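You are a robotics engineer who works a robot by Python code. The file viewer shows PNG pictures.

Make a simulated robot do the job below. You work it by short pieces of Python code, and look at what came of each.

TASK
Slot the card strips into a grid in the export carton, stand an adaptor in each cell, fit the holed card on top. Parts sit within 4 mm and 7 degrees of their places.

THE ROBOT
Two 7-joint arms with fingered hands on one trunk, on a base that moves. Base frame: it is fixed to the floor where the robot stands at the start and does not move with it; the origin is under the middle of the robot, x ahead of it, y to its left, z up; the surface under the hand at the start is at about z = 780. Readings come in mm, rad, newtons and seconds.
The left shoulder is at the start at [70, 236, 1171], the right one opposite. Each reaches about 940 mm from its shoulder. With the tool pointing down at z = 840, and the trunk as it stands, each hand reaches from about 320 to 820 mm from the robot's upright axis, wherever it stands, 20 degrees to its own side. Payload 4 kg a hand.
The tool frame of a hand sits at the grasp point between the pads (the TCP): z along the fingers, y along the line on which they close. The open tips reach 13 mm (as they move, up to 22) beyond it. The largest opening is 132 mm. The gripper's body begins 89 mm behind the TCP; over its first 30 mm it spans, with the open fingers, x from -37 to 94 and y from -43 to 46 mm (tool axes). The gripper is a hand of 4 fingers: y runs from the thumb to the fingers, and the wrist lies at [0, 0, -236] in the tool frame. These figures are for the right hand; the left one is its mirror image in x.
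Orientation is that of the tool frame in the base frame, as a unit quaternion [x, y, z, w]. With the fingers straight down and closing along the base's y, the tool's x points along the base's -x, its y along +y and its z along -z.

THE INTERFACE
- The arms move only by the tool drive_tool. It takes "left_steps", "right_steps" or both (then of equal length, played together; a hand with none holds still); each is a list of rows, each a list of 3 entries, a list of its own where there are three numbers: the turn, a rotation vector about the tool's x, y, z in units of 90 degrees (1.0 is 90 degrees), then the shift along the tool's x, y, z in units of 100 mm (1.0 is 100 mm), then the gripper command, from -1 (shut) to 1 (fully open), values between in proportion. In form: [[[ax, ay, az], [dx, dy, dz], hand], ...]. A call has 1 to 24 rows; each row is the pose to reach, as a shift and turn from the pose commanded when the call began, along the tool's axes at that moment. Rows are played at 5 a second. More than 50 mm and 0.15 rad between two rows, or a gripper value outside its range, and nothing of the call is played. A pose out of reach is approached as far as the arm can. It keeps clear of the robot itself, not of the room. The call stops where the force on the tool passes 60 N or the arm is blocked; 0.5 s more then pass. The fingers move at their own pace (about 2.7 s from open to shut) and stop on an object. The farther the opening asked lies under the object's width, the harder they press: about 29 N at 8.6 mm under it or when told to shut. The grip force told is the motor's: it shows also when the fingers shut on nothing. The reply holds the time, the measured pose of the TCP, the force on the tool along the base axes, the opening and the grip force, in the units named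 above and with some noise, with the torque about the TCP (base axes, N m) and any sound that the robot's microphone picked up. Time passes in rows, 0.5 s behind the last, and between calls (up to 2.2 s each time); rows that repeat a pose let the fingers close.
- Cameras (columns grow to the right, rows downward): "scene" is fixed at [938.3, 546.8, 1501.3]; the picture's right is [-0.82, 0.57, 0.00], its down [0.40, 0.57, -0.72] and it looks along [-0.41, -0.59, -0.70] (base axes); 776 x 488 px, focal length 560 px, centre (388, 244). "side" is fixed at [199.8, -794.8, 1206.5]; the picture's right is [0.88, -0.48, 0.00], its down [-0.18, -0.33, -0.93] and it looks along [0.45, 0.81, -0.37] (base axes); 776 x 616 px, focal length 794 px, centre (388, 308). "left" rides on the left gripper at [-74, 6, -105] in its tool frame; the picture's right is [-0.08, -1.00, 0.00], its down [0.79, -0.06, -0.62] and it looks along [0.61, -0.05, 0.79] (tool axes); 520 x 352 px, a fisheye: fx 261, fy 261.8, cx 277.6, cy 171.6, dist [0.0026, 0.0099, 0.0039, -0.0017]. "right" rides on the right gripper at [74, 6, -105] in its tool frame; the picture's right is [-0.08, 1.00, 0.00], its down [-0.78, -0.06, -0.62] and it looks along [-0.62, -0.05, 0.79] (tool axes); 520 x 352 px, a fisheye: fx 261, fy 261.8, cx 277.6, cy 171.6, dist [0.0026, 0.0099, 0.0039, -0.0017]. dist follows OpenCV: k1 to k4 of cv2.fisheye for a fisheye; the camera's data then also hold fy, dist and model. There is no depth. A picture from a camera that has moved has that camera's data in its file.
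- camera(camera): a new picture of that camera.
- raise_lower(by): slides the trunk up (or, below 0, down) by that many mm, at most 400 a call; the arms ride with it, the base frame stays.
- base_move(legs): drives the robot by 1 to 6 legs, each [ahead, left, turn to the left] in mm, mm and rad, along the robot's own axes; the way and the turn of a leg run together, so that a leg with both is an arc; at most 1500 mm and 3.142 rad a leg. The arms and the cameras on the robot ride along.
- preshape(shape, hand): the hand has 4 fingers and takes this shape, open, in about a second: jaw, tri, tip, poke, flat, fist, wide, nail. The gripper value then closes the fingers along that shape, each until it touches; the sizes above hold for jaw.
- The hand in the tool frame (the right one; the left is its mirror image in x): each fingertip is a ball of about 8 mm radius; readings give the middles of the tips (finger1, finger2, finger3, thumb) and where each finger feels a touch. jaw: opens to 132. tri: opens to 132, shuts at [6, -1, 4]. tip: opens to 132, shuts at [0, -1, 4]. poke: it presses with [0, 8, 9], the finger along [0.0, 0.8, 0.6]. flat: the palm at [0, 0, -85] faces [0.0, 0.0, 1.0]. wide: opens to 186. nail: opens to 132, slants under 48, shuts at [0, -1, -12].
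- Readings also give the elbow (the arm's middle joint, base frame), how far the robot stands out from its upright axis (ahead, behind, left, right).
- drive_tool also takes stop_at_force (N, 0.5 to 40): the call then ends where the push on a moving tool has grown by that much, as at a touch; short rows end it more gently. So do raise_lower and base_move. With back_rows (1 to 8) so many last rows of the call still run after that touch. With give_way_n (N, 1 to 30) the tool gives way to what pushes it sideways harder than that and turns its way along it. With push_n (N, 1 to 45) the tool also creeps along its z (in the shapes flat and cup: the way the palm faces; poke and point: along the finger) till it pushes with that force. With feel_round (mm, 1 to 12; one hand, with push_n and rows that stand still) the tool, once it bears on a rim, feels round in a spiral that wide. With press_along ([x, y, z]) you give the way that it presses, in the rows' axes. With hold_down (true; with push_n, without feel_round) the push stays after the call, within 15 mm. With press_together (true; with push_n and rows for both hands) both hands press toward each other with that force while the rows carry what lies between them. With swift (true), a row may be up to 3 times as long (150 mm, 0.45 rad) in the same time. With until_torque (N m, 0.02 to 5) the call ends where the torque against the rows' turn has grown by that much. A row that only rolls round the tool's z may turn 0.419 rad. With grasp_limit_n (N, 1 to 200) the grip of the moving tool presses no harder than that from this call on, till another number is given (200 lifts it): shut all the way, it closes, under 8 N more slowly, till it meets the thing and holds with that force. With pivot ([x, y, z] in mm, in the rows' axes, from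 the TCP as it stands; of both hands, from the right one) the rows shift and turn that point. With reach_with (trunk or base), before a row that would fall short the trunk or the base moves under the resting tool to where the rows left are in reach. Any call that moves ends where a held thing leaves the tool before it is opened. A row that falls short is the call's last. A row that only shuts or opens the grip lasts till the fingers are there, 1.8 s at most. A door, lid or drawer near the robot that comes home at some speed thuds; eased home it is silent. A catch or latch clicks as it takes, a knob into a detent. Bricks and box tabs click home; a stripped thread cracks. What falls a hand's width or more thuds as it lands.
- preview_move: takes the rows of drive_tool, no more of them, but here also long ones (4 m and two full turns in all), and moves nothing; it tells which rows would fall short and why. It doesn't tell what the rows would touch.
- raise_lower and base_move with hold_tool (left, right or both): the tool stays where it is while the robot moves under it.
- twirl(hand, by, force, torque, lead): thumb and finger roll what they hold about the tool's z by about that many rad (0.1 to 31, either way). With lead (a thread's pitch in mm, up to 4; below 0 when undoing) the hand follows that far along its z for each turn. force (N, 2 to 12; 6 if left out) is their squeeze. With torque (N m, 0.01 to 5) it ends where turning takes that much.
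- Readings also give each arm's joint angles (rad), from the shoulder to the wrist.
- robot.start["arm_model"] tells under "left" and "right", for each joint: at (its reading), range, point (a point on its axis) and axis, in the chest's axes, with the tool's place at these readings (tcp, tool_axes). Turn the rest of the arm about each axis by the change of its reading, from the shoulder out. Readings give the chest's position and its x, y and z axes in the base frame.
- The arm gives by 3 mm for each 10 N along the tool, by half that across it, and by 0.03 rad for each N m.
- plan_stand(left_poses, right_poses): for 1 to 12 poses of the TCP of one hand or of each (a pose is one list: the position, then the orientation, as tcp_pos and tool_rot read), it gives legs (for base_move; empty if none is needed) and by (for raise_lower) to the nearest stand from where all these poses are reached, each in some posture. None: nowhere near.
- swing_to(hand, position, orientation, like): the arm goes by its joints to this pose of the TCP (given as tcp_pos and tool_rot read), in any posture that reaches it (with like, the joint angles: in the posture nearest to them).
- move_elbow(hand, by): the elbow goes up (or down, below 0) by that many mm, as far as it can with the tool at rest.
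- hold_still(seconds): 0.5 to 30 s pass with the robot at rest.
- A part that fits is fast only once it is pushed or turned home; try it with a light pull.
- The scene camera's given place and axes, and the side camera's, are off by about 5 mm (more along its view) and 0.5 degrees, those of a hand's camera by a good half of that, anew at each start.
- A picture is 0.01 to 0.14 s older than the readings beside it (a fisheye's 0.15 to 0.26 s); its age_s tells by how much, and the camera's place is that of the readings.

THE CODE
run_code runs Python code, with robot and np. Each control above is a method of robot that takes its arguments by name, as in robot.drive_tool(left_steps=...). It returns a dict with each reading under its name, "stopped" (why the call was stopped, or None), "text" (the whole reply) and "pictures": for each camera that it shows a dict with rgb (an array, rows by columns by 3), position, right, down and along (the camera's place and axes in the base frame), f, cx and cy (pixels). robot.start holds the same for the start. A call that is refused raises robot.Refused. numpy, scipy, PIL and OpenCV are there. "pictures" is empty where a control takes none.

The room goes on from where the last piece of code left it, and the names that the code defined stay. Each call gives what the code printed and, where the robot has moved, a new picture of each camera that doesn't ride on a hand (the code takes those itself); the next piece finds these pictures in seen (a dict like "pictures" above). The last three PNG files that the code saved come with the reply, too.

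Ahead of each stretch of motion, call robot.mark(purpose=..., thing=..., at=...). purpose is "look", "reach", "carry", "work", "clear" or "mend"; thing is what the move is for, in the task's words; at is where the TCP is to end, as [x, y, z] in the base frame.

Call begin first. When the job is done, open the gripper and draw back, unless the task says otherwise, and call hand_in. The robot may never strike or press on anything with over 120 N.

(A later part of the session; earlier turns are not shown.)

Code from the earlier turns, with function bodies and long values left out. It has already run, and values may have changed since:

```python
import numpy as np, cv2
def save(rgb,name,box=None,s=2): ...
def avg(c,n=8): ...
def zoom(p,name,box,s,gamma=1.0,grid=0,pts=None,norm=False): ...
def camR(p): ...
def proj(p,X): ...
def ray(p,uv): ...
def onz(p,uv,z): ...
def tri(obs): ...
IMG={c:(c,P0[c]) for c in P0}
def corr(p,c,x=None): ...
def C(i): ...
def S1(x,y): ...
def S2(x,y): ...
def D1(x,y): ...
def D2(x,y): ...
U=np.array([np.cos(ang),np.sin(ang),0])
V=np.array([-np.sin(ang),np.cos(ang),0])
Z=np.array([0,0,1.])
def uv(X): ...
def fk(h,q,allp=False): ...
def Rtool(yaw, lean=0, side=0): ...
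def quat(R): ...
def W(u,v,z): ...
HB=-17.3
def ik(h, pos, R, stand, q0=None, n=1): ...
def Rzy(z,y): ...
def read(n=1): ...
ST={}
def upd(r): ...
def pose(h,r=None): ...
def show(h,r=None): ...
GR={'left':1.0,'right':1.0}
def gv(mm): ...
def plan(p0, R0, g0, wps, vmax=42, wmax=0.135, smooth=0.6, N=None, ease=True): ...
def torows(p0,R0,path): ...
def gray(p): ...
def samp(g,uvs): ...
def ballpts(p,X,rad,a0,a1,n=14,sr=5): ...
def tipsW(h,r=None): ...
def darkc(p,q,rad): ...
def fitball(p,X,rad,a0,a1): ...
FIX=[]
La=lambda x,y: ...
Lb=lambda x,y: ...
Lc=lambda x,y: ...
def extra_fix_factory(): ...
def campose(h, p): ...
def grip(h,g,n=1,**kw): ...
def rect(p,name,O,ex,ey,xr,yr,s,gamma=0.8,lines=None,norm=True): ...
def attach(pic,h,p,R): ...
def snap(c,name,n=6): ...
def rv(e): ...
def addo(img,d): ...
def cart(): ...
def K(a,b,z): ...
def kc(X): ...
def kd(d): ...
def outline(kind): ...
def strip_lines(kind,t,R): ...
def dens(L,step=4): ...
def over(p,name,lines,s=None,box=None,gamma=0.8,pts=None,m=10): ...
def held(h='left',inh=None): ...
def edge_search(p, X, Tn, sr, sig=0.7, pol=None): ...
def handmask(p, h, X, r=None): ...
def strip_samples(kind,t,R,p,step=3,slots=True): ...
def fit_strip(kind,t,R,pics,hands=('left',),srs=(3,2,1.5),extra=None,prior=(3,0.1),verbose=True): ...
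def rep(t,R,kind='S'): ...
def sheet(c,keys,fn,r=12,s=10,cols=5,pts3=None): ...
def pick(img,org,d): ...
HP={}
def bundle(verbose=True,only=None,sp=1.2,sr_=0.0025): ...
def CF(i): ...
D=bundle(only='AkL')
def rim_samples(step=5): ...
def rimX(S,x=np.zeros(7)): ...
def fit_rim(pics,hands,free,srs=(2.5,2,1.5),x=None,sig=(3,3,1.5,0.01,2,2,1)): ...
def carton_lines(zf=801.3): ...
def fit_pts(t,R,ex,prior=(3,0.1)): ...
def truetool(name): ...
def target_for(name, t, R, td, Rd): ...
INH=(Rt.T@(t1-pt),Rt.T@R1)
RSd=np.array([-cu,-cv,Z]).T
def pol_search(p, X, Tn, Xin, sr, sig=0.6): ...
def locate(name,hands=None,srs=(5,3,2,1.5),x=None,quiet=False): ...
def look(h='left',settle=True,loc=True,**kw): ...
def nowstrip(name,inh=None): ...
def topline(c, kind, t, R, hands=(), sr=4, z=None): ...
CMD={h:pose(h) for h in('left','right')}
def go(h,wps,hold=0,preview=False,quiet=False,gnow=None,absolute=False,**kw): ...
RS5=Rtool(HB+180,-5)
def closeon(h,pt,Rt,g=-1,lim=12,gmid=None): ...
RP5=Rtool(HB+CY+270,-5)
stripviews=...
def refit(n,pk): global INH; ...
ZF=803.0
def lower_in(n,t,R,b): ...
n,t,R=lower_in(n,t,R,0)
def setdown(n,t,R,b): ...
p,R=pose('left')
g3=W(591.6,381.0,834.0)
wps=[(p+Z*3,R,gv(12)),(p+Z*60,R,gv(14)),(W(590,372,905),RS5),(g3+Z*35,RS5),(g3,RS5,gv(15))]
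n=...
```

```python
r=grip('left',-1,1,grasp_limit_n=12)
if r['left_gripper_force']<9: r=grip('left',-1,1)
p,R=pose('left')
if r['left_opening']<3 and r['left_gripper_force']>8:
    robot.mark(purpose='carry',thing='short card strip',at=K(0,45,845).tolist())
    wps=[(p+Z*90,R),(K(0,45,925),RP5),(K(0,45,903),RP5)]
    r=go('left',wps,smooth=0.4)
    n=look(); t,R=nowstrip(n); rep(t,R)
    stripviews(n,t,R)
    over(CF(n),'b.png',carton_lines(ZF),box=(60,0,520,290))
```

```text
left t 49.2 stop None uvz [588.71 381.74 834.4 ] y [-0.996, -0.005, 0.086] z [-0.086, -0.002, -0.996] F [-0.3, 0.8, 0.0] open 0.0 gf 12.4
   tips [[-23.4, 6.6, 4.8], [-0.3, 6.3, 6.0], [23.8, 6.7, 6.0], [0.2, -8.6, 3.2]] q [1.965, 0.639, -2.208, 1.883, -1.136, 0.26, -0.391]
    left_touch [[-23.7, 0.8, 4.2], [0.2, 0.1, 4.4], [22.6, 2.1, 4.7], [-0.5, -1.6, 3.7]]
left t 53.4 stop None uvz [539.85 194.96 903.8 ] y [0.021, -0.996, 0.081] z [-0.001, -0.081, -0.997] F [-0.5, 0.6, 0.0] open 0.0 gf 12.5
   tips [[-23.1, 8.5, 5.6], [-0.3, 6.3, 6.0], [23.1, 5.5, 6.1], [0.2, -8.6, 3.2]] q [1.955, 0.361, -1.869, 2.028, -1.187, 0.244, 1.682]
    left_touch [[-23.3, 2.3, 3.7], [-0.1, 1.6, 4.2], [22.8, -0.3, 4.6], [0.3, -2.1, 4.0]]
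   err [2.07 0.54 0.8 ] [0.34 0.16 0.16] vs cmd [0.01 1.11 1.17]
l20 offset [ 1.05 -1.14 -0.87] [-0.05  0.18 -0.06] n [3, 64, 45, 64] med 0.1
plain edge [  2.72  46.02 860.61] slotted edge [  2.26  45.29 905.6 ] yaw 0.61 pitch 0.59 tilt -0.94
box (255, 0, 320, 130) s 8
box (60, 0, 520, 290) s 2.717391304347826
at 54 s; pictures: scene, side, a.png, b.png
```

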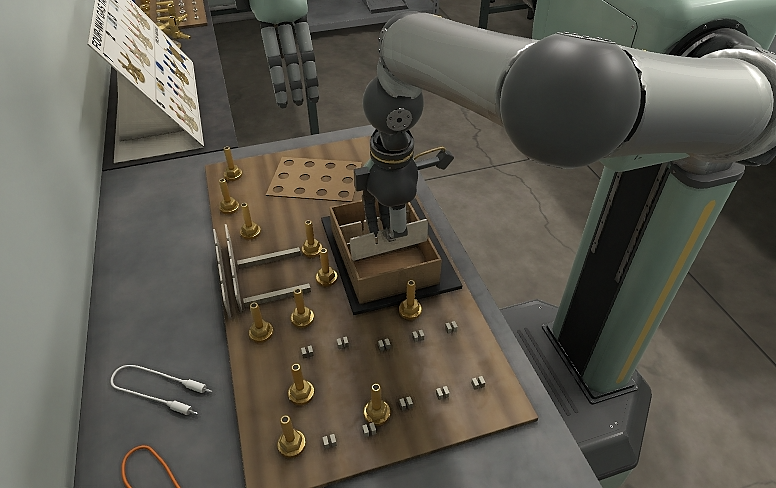

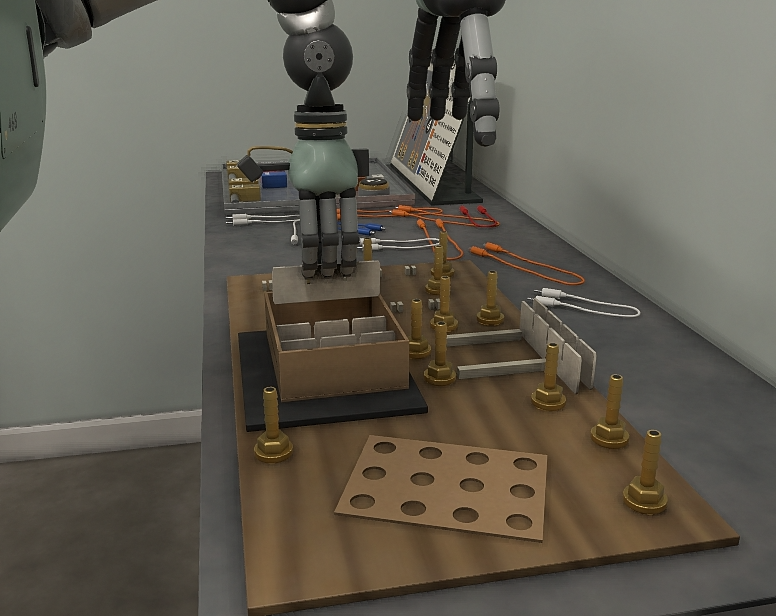

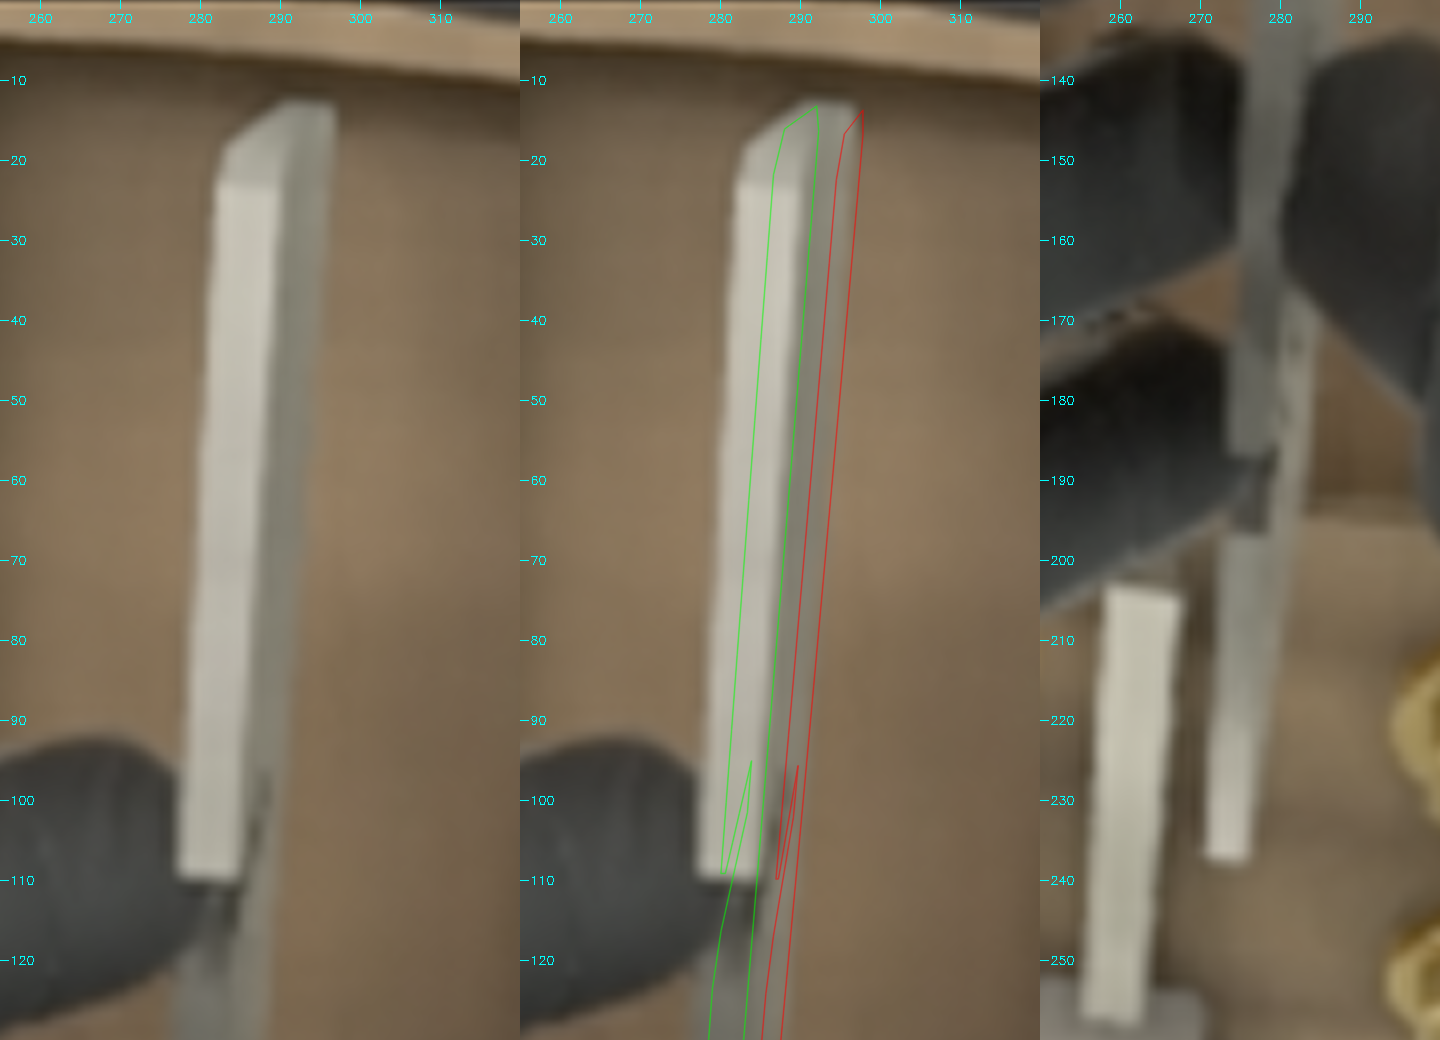

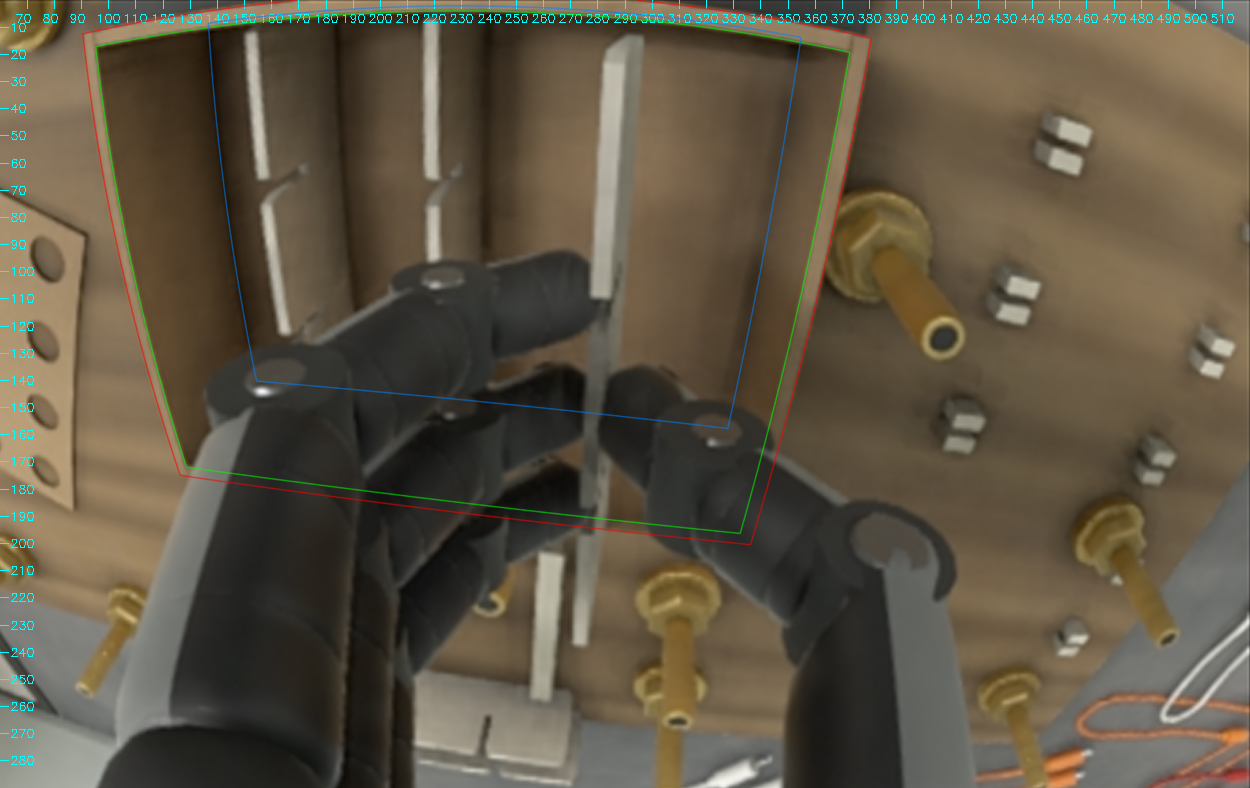

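```python
t,R=refit(n,[(248,185),(308,103),(208,879),(1252,455),(1246,535),(1228,860)])
ZF=803.4
pa,Ra=target_for(n,t,R,K(-0.3,45,859.5),RSd); pb,Rb=target_for(n,t,R,K(-0.3,45,ZF+2.5),RSd)
r=go('left',[(pa,Ra),(pa-Z*1,Ra),(pb,Rb)],vmax=5,wmax=0.03,smooth=0.2,stop_at_force=6)
n=look(); print(ST['r']['left_mean force']); t,R=nowstrip(n); rep(t,R); topline(CF(n),'S',t,R)
stripviews(n,t,R); over(CF(n),'b.png',carton_lines(ZF),box=(0,0,520,290))
```

```text
res [ 0.1  0.2 -0.  -0.3 -0.1 -0.2 -0.2  0.6  0.2 -0.6 -0.   0.4]
plain edge [  2.19  46.3  859.32] slotted edge [  2.82  44.52 904.28] yaw 1.43 pitch -0.75 tilt -2.28
[-0.25 -5.62 43.17]
left t 57.4 stop None uvz [536.24 193.41 848.7 ] y [-0.009, -0.992, 0.123] z [0.014, -0.123, -0.992] F [-0.3, 0.5, 0.0] open 0.0 gf 11.8
   tips [[-23.1, 8.5, 5.6], [-0.3, 6.3, 6.0], [23.1, 5.5, 6.1], [0.2, -8.6, 3.2]] q [1.857, 0.377, -1.936, 2.044, -1.103, 0.096, 1.639]
    left_touch [[-23.3, 1.4, 4.6], [0.4, 1.1, 5.2], [23.4, 0.0, 5.2], [0.1, -2.1, 4.3]]
   err [-0.37 -1.98 -1.83] [-0.13 -0.2   0.05] vs cmd [-0.54 -0.57 -0.55]
l21 offset [ 1.96 -0.18  0.32] [ 0.17  0.1  -0.32] n [37, 85, 33, 57] med 0.1
[-0.2, -0.52, 0.15]
plain edge [  0.51  44.12 805.43] slotted edge [  0.3   44.06 850.43] yaw -0.21 pitch 0.28 tilt -0.08
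top edge ends [ 62.29  43.6  850.73] [-61.7   44.29 850.13] n 50 med 0.07
box (255, 0, 320, 130) s 8
box (0, 0, 520, 290) s 2.4038461538461537
at 58 s; pictures: scene, side, a.png, b.png
```

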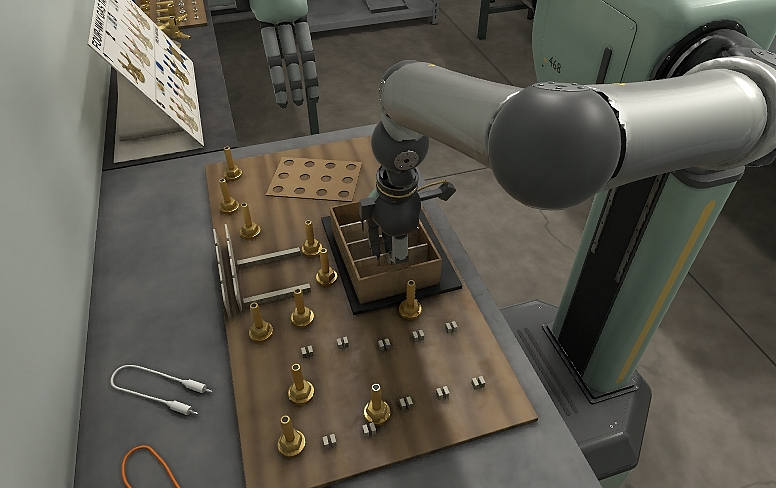

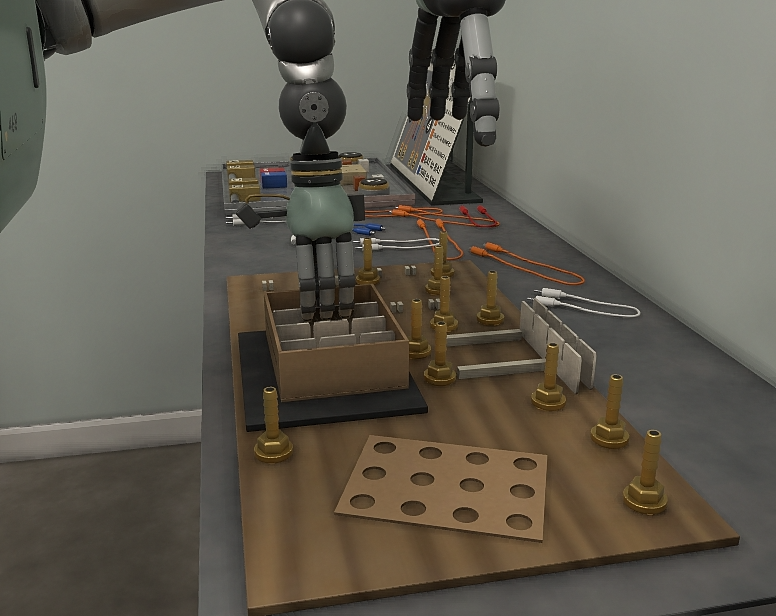

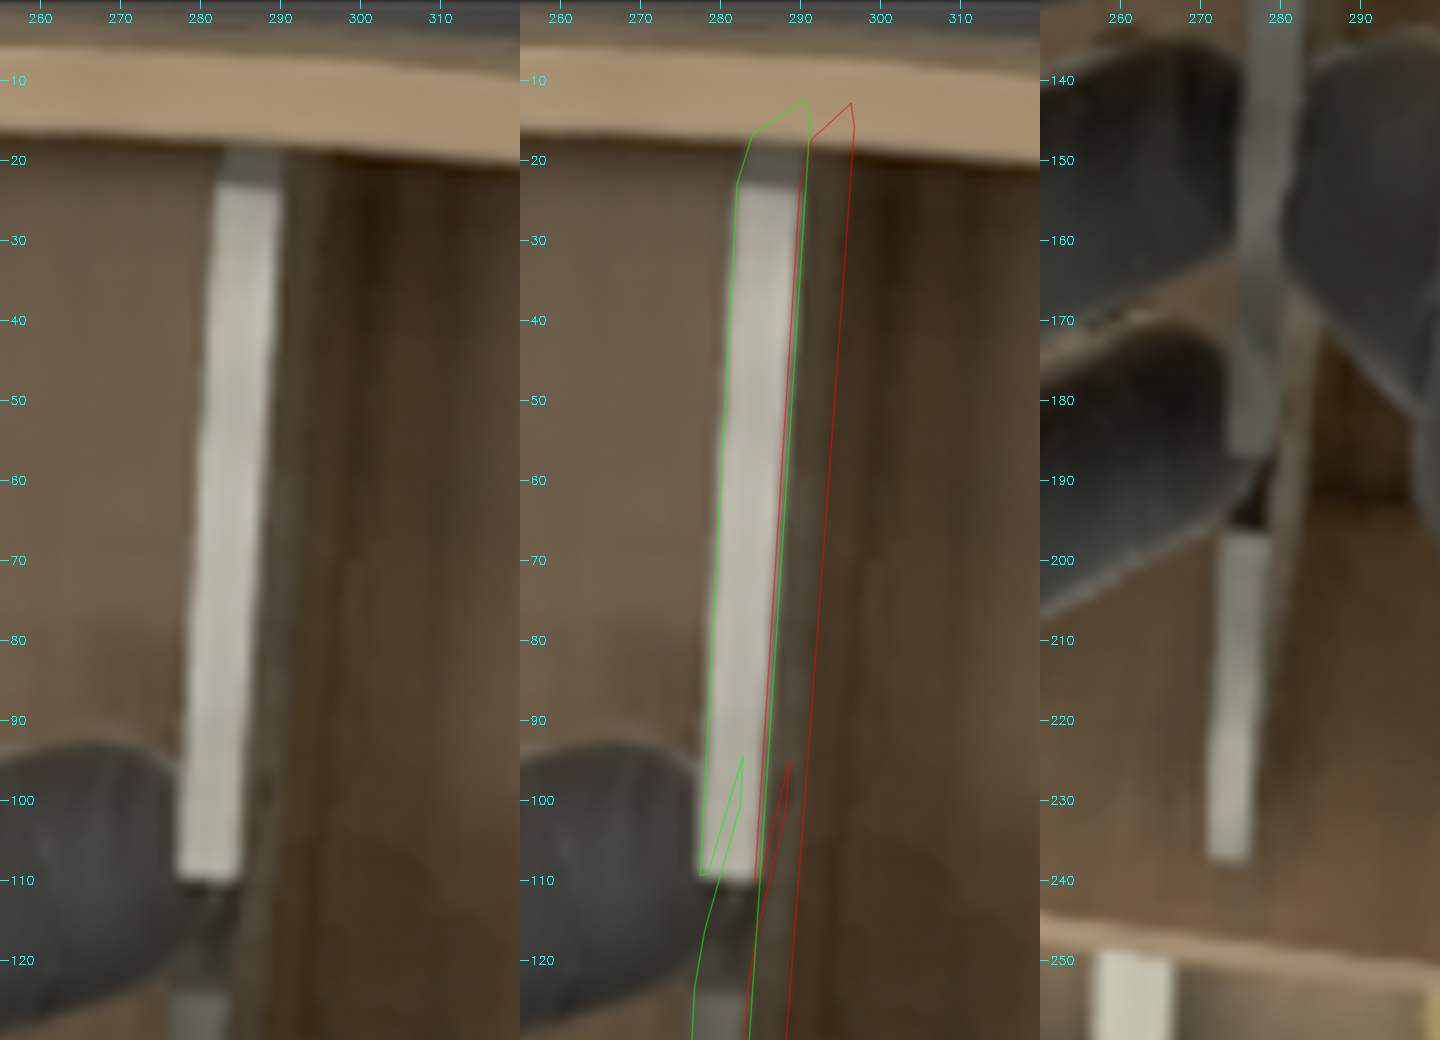

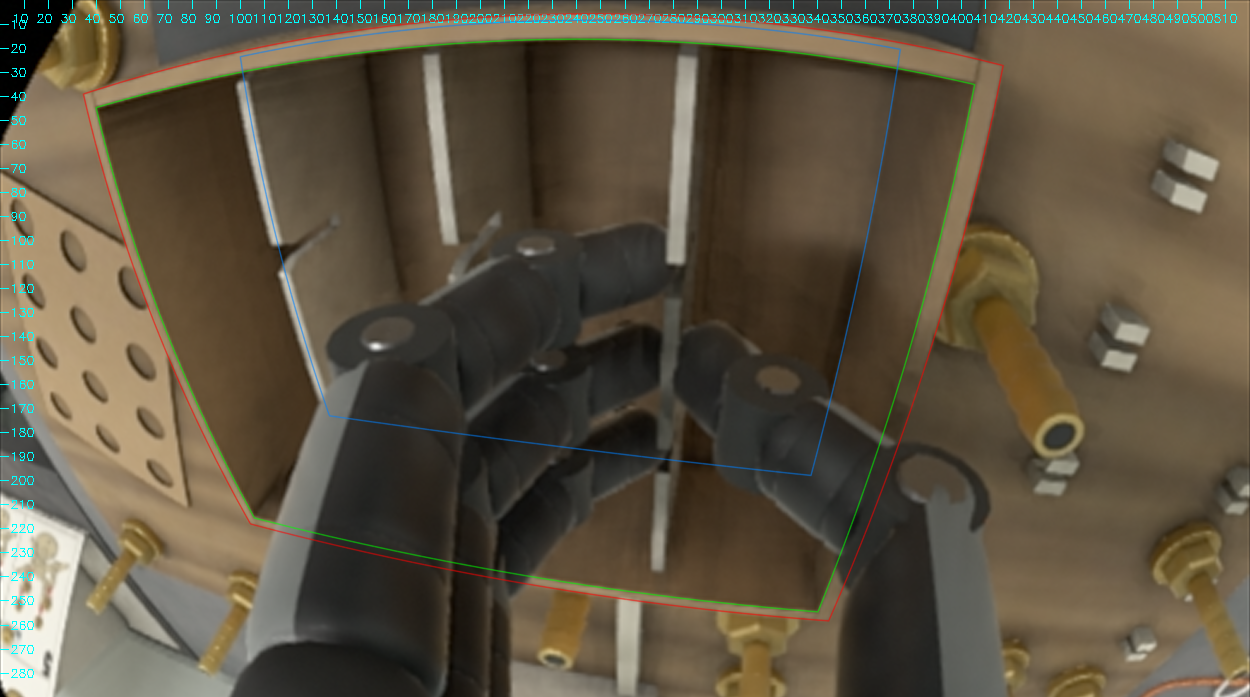

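```python
ZF=803.6
n=setdown(n,t,R,44.9)
```

```text
left t 59.8 stop stopped in row 6 (left hand): the force on the tool changed by as much as was asked; the commanded pose now lies on the row's line, as far along as the tool got uvz [535.65 195.64 847.3 ] y [-0.009, -0.992, 0.123] z [0.014, -0.123, -0.992] F [0.5, 0.3, -0.4] open 0.0 gf 11.9
   tips [[-23.1, 8.5, 5.6], [-0.3, 6.3, 6.0], [23.1, 5.5, 6.1], [0.2, -8.6, 3.2]] q [1.855, 0.382, -1.936, 2.049, -1.103, 0.093, 1.639]
    left_touch [[-24.5, 1.8, 3.6], [-0.3, 1.3, 5.1], [23.3, 0.3, 4.2], [0.0, -1.5, 5.4]]
   err [-0.37  1.39  2.33] [ 0.09 -0.28 -0.21] vs cmd [0. 0. 0.]
l22 offset [ 1.51 -0.47  0.85] [ 0.14  0.11 -0.33] n [41, 86, 34, 56] med 0.1
[-0.06, -0.04, 0.41]
plain edge [ -0.49  45.87 804.46] slotted edge [ -0.7   45.84 849.46] yaw -0.21 pitch 0.27 tilt -0.05
top edge ends [ 61.3   45.51 849.74] [-62.69  46.15 849.17] n 50 med 0.05
box (343, 234, 439, 291) s 12
left t 61.8 stop None uvz [535.68 195.55 847.2 ] y [-0.009, -0.992, 0.123] z [0.014, -0.123, -0.992] F [0.9, 0.4, -0.5] open 8.3 gf 0.1
   tips [[-22.9, 11.7, 5.6], [-0.1, 12.2, 6.3], [23.0, 12.0, 6.2], [0.2, -13.7, 2.7]] q [1.854, 0.382, -1.936, 2.049, -1.103, 0.091, 1.639]
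l23 offset [ 1.55 -0.56  0.88] [ 0.16  0.12 -0.34] n [43, 86, 35, 56] med 0.1
top edge ends [ 62.    45.28 848.2 ] [-62.    45.67 848.2 ] n 50 med 0.05
box (160, 0, 340, 250) s 4.4
at 62 s; pictures: scene, side, c.png, b.png
```

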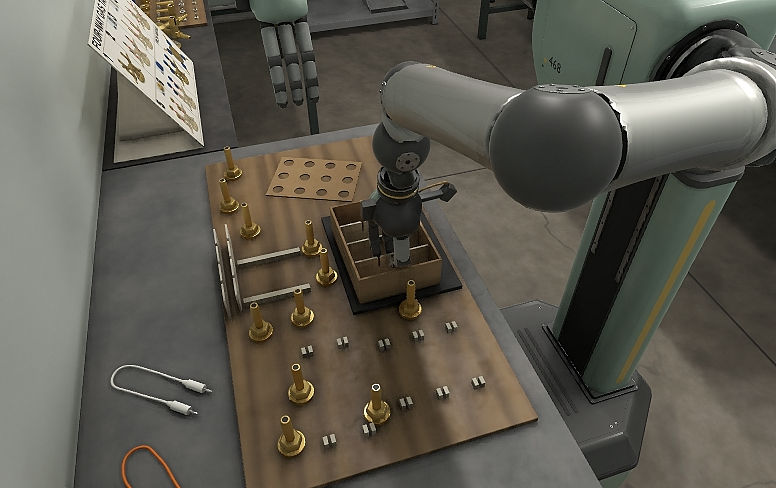

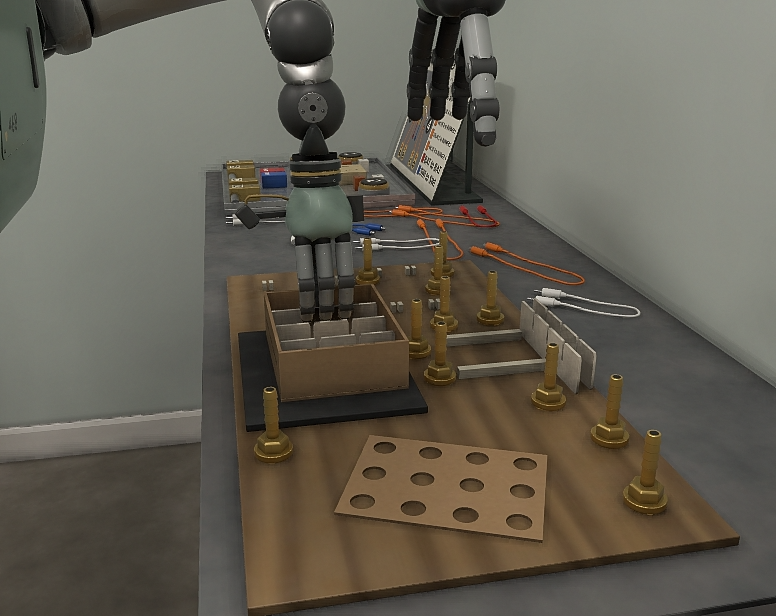

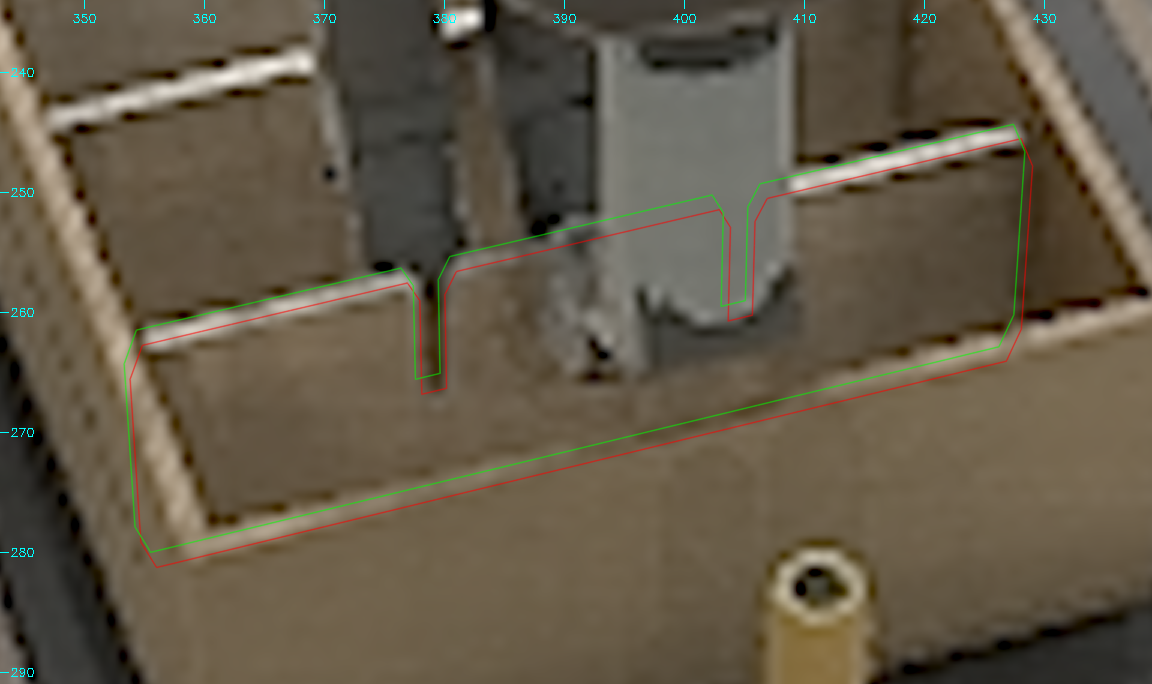

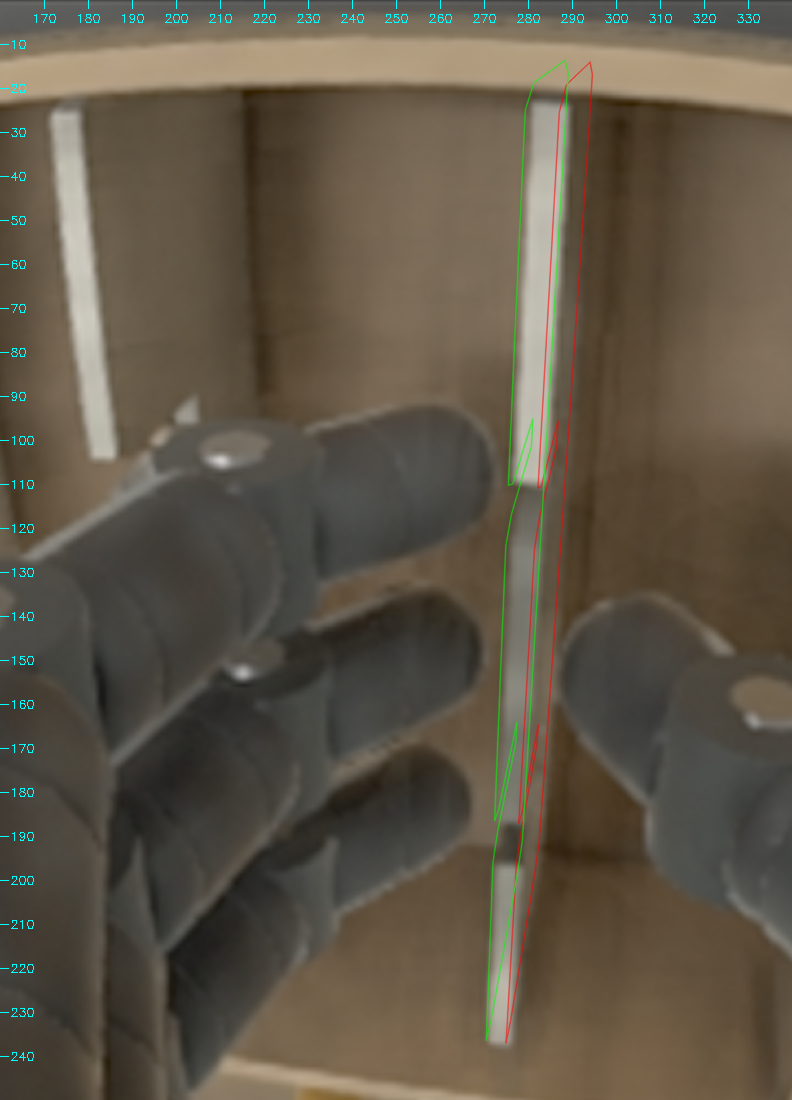

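```python
def go2(wl,wr,preview=False,**kw):
    pk={k:kw.pop(k) for k in ('vmax','wmax','smooth','ease') if k in kw}
    st_={h:pose(h) for h in('left','right')}; W_={'left':wl,'right':wr}
    ps={h:plan(*st_[h],GR[h],W_[h],**pk) for h in W_}; N=max(len(v) for v in ps.values())
    ps={h:plan(*st_[h],GR[h],W_[h],N=N,**pk) for h in W_}
    if preview:
        tx=robot.preview_move(**{h+'_steps':torows(*st_[h],ps[h][-24:]) for h in ps})['text']; print(N,tx[:300].split('fingertips')[0]); return 'every row is in reach' in tx
    for i in range(0,N,24):
        r=upd(robot.drive_tool(**{h+'_steps':torows(*st_[h],ps[h][i:i+24]) for h in ps},**kw))
        for h in ps:
            e=ps[h][i:i+24][-1]; p0,R0=st_[h]; pc,Rc=CMD[h]; CMD[h]=(pc+Rc@R0.T@(e[0]-p0),Rc@R0.T@e[1]); GR[h]=e[2]; st_[h]=e[:2]
        if r['stopped']:
            for h in ps: CMD[h]=pose(h)
            break
    for h in ps: show(h); print('   err',uv(pose(h)[0]-ps[h][-1][0]))
    return r
RL=Rtool(HB+180,12); ZT=836.3
def tcp_for_thumb(u,v,z,R=RL,th=(0,-13,3)): return W(u,v,ZT+z)-R@np.array(th,float)
hov=tcp_for_thumb(800,87.2,24)
RHl=Rzy(-V*np.cos(np.radians(6))-U*np.sin(np.radians(6)),-U); RHr=Rzy(V*np.cos(np.radians(6))-U*np.sin(np.radians(6)),-U)
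p,R=pose('left'); pr,Rr=pose('right')
wl=[(p+Z*3,R,gv(12)),(p+Z*62,R,gv(14)),(W(670,270,1040),RHl,gv(24))]
wr=[(hov+W(-10,0,70),RL,gv(8)),(hov,RL,gv(8))]
robot.mark(purpose='reach',thing='long card strip',at=tcp_for_thumb(796,87.2,-5).tolist())
if go2(wl,wr,preview=True,smooth=0.4):
    r=go2(wl,wr,smooth=0.4)
    n=look('right',loc=False); show('right')
    LS=np.array([V,-U,Z]).T
    over(C(n),'a.png',strip_lines('L',W(793,109.7,791.3),LS)+strip_lines('L',W(813,116.5,791.3),LS),box=(0,0,520,352),pts=[proj(C(n),D[k])[0] for k in D if k[0]=='A'])
```

```text
19 every row is in reach
left 
left t 67.2 stop None uvz [ 672.55  269.28 1038.2 ] y [-0.995, 0.101, 0.009] z [-0.101, -0.995, 0.004] F [-0.6, 0.4, 0.1] open 22.2 gf 0.0
   tips [[-23.2, 19.5, 4.6], [0.4, 18.8, 6.0], [22.8, 19.0, 6.2], [0.0, -22.4, 4.0]] q [1.431, 0.983, -1.744, 1.559, 0.148, 1.098, -0.154]
   err [ 2.55 -0.72 -1.8 ]
right t 67.2 stop None uvz [784.19  88.4  860.4 ] y [-0.979, -0.003, -0.206] z [0.206, 0.002, -0.979] F [0.2, 0.2, 0.2] open 8.5 gf 0.1
   tips [[23.3, 12.0, 5.3], [-0.6, 12.0, 4.6], [-22.7, 12.3, 5.4], [0.2, -12.6, 3.0]] q [1.892, 0.127, -2.208, 1.243, -1.005, 0.293, -0.405]
   err [-2.47  1.2  -0.13]
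right t 67.7 stop None uvz [784.41  88.36 860.4 ] y [-0.978, -0.004, -0.206] z [0.206, -0.001, -0.978] F [1.0, 0.0, -0.7] open 8.5 gf 0.0
   tips [[23.3, 12.0, 5.3], [-0.6, 12.0, 4.6], [-22.7, 12.3, 5.4], [0.2, -12.6, 3.0]] q [1.892, 0.127, -2.208, 1.241, -1.005, 0.293, -0.405]
box (0, 0, 520, 352) s 2.4038461538461537
at 68 s; pictures: scene, side, a.png
```

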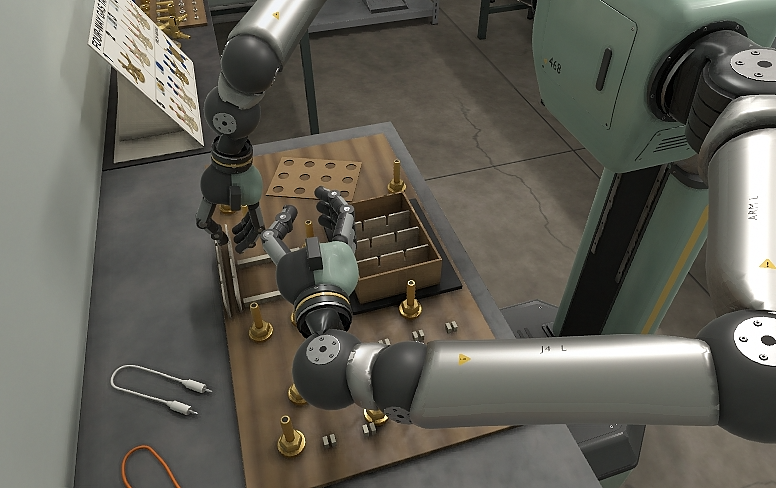

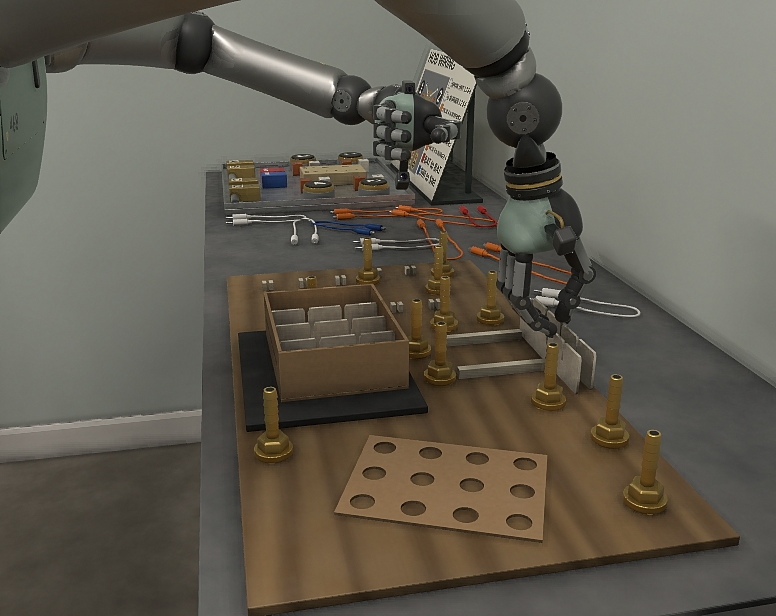

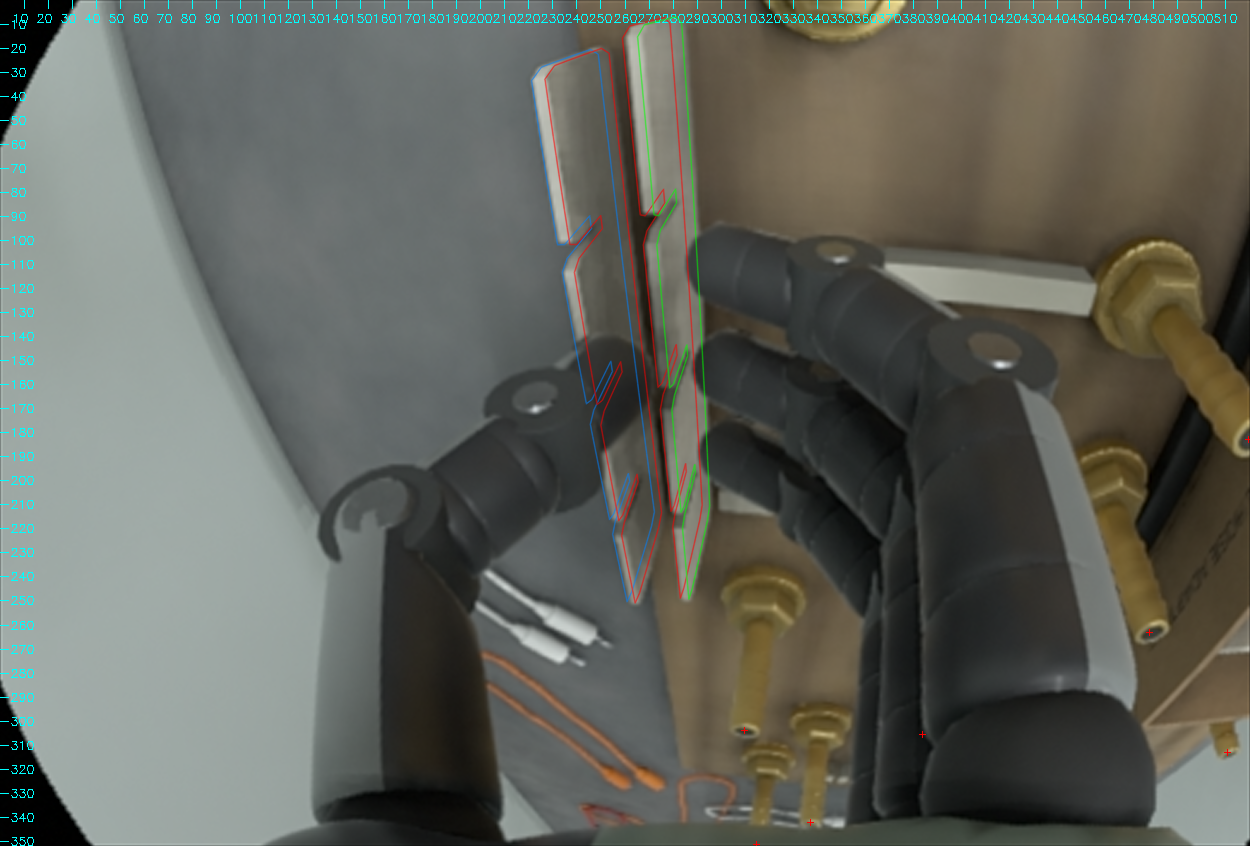

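```python
nr=n; c=C(nr); twr=tipsW('right'); bb=[]; newfix=[]
for X,rad,a in zip(twr,[7.9,7.9,7.9,9.3],[(110,270),(110,270),(130,260),(-100,50)]):
    q,e,b=fitball(c,X,rad,*a); print(q,proj(c,X)[0],e); bb+=list(b); newfix.append((nr,X,q,0.8))
zoom(c,'b.png',(220,80,330,210),8,0.7,10,bb)
org=sheet(c,['A5','A7','A9','L1 top -y','L1 s1','L1 s2','L1 s3','L1 top +y','L2 top -y','L2 s1','L2 s3','L2 top +y'],'a.png',cols=4)
s_=snap('side','tmp'); th=np.linspace(0,2*np.pi,30)
def ballline(p,X,rad):
    d=X-p['position']; d/=np.linalg.norm(d); e1=np.cross(d,Z); e1/=np.linalg.norm(e1); e2=np.cross(d,e1)
    return X+rad*(np.cos(th)[:,None]*e1+np.sin(th)[:,None]*e2)
over(s_,'c.png',[ballline(s_,twr[3],9.3),ballline(s_,twr[0],8)]+strip_lines('L',W(793,109.7,791.3),LS)[:1],box=(515,280,605,360),gamma=0.6)
```

```text
[303.05 111.19] [303.07 110.49] 1.650510493814643
[304.24 153.92] [304.51 155.43] 2.2186424556334643
[305.1 188.5] [305.58 187.91] 1.8206989093783488
[256.44 159.98] [254.43 159.26] 1.5403701503399931
box (515, 280, 605, 360) s 12
at 68 s; pictures: b.png, a.png, c.png
```

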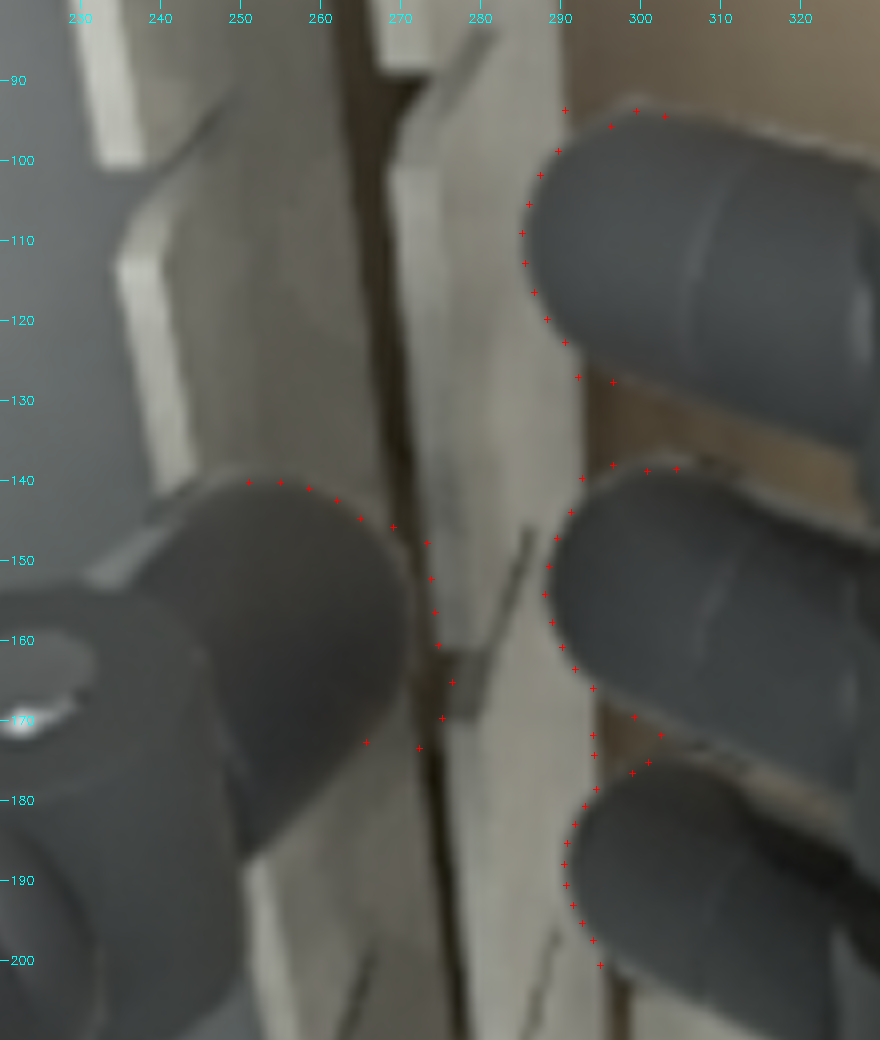

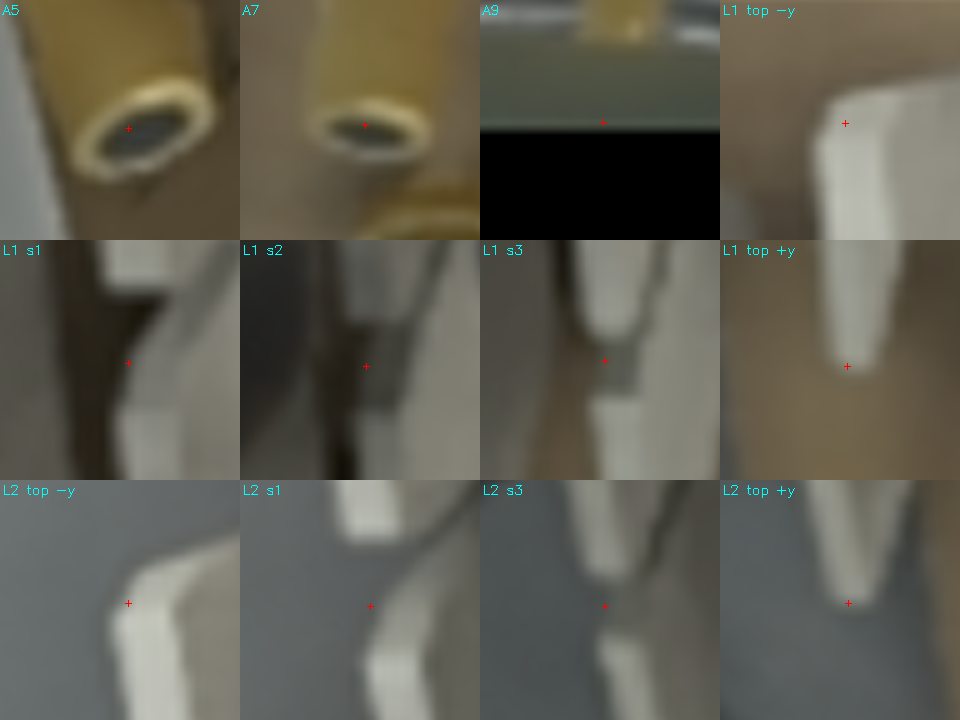

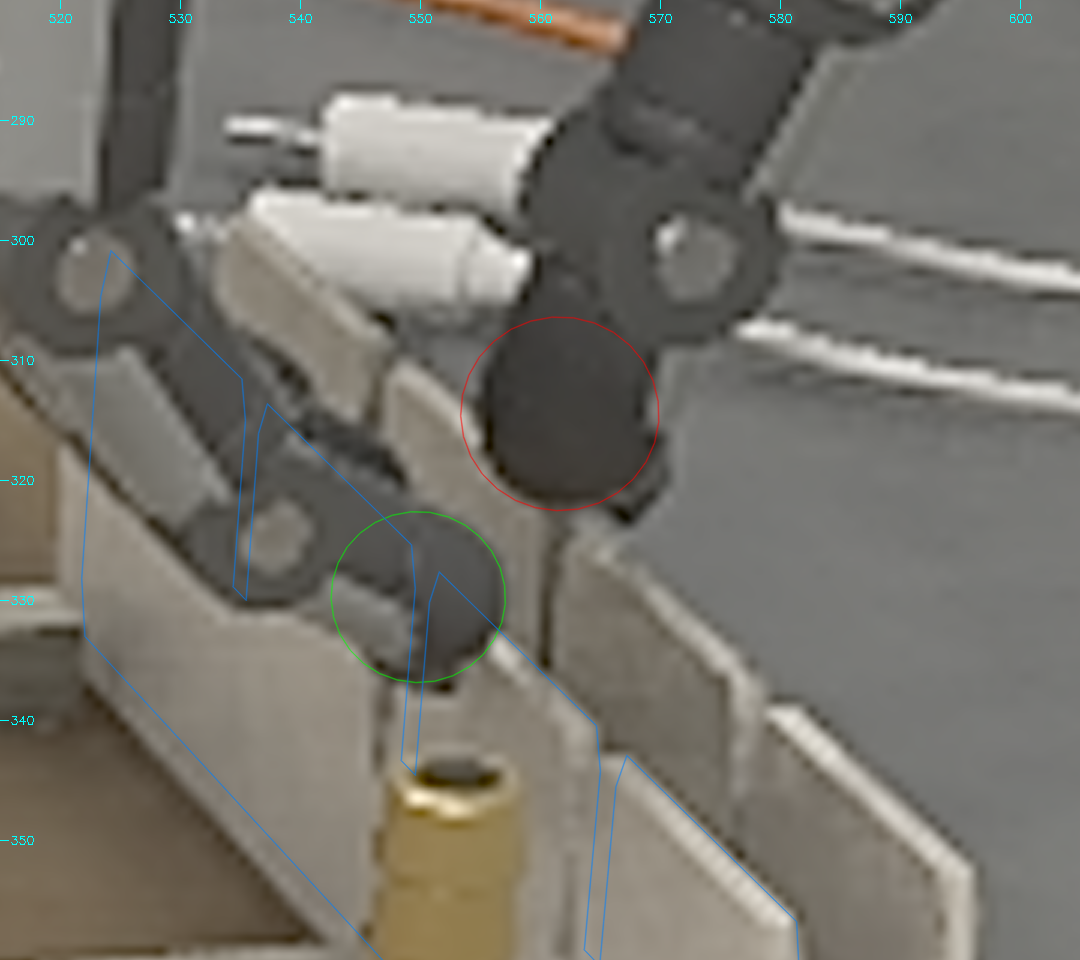

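```python
pick(nr,org,{'A5':(143,131),'A7':(368,133),'L1 s1':(142,350),'L1 s2':(378,366),'L1 s3':(613,368),'L1 top +y':(853,370),'L2 s1':(383,598),'L2 s3':(615,607),'L2 top +y':(851,606)})
FIX+=newfix[:3]+[(nr,twr[3],np.array([254.2,157.8]),1.0)]
D=bundle(verbose=False)
def thumbtrue(name):
    pt,Rt=truetool(name); return uv(pt+Rt@np.array(IMG[name][1]['reading']['right_fingertips'][3]))
print('thumb',thumbtrue(nr),[uv(D[k]) for k in('L1 s1','L1 s2','L2 s1','L2 s2')])
```

```text
cost 91.02333800036794 639
scene [  5.51   1.31 -11.86] [ 0.3   0.35 -0.2 ]
side [0.4  1.22 1.04] [-0.09 -0.28 -0.14]
left [ 0.7   1.33 -0.73] [ 0.08  0.14 -0.05]
right [-1.38 -1.24  4.02] [-0.03 -0.01 -0.05]
   left [-0.33  0.72  0.14] [-0.03  0.07 -0.03]
   right [0.17 0.63 0.52] [-0.1   0.02 -0.01]
   l1 [ 0.44 -0.51  0.43] [-0.01 -0.02 -0.01]
   r1 [-1.03  0.29 -1.4 ] [ 0.14 -0.07 -0.03]
   l2 [-0.4  -0.13 -0.04] [ 0.01  0.02 -0.02]
   l3 [ 0.3  -0.4  -0.24] [-0.04 -0.01 -0.01]
   l4 [ 0.35 -1.98  0.91] [-0.12  0.03 -0.04]
   r24 [ 0.69  0.58 -0.42] [-0.06 -0.    0.03]
thumb [798.    88.71 859.57] [array([792.69,  64.69, 836.46]), array([792.66, 109.38, 836.48]), array([812.83,  71.29, 836.48]), array([812.63, 116.22, 836.48])]
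at 68 s; pictures: none, as the robot has not moved
```

```python
p,R=pose('right'); tt=thumbtrue(nr)
d0=W(798.5-tt[0],87.0-tt[1],0)
p1=p+d0+Z*(836.5+11-tt[2]); p2=p+d0+Z*(836.5+5.5-tt[2])
path=[(p+(p1-p)*k,RL,GR['right']) for k in(0.35,0.75,1.0)]+[(p1+(p2-p1)*k/8,RL,GR['right']) for k in range(1,9)]
def play(h,path,**kw):
    p0,R0=pose(h); r=upd(robot.drive_tool(**{h+'_steps':torows(p0,R0,path)},**kw)); GR[h]=path[-1][2]
    pc,Rc=CMD[h]; CMD[h]=pose(h) if r['stopped'] else (pc+Rc@R0.T@(path[-1][0]-p0),Rc@R0.T@path[-1][1]); show(h); return r
r=play('right',path,stop_at_force=2)
n=look('right',loc=False); show('right'); print(ST['r']['right_mean force'])
HP[n]=HP[nr]; print(thumbtrue(n))
def Lviews(n):
    over(CF(n),'a.png',strip_lines('L',W(792.7,109.5,791.5),LS)+strip_lines('L',W(812.7,116.3,791.5),LS),box=(190,0,370,290),gamma=0.7)
    s_=snap('side','tmp'); zoom(s_,'b.png',(505,290,610,400),10,0.6,10)
Lviews(n)
```

```text
right t 70.2 stop None uvz [787.65  85.7  842.4 ] y [-0.979, 0.007, -0.206] z [0.206, 0.004, -0.979] F [0.7, 0.0, -0.3] open 8.5 gf 0.1
   tips [[23.3, 12.0, 5.3], [-0.6, 12.0, 4.6], [-22.7, 12.3, 5.4], [0.2, -12.6, 3.0]] q [1.859, 0.133, -2.213, 1.232, -0.984, 0.271, -0.403]
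right t 70.7 stop None uvz [787.74  85.73 842.4 ] y [-0.979, 0.007, -0.206] z [0.206, 0.004, -0.979] F [-0.8, 0.3, -0.5] open 8.5 gf 0.1
   tips [[23.3, 12.0, 5.3], [-0.6, 12.0, 4.6], [-22.7, 12.3, 5.4], [0.2, -12.6, 3.0]] q [1.859, 0.133, -2.213, 1.232, -0.984, 0.271, -0.403]
[0.06, -0.07, 0.15]
[801.34  85.96 841.56]
box (190, 0, 370, 290) s 3.793103448275862
at 71 s; pictures: scene, side, a.png, b.png
```

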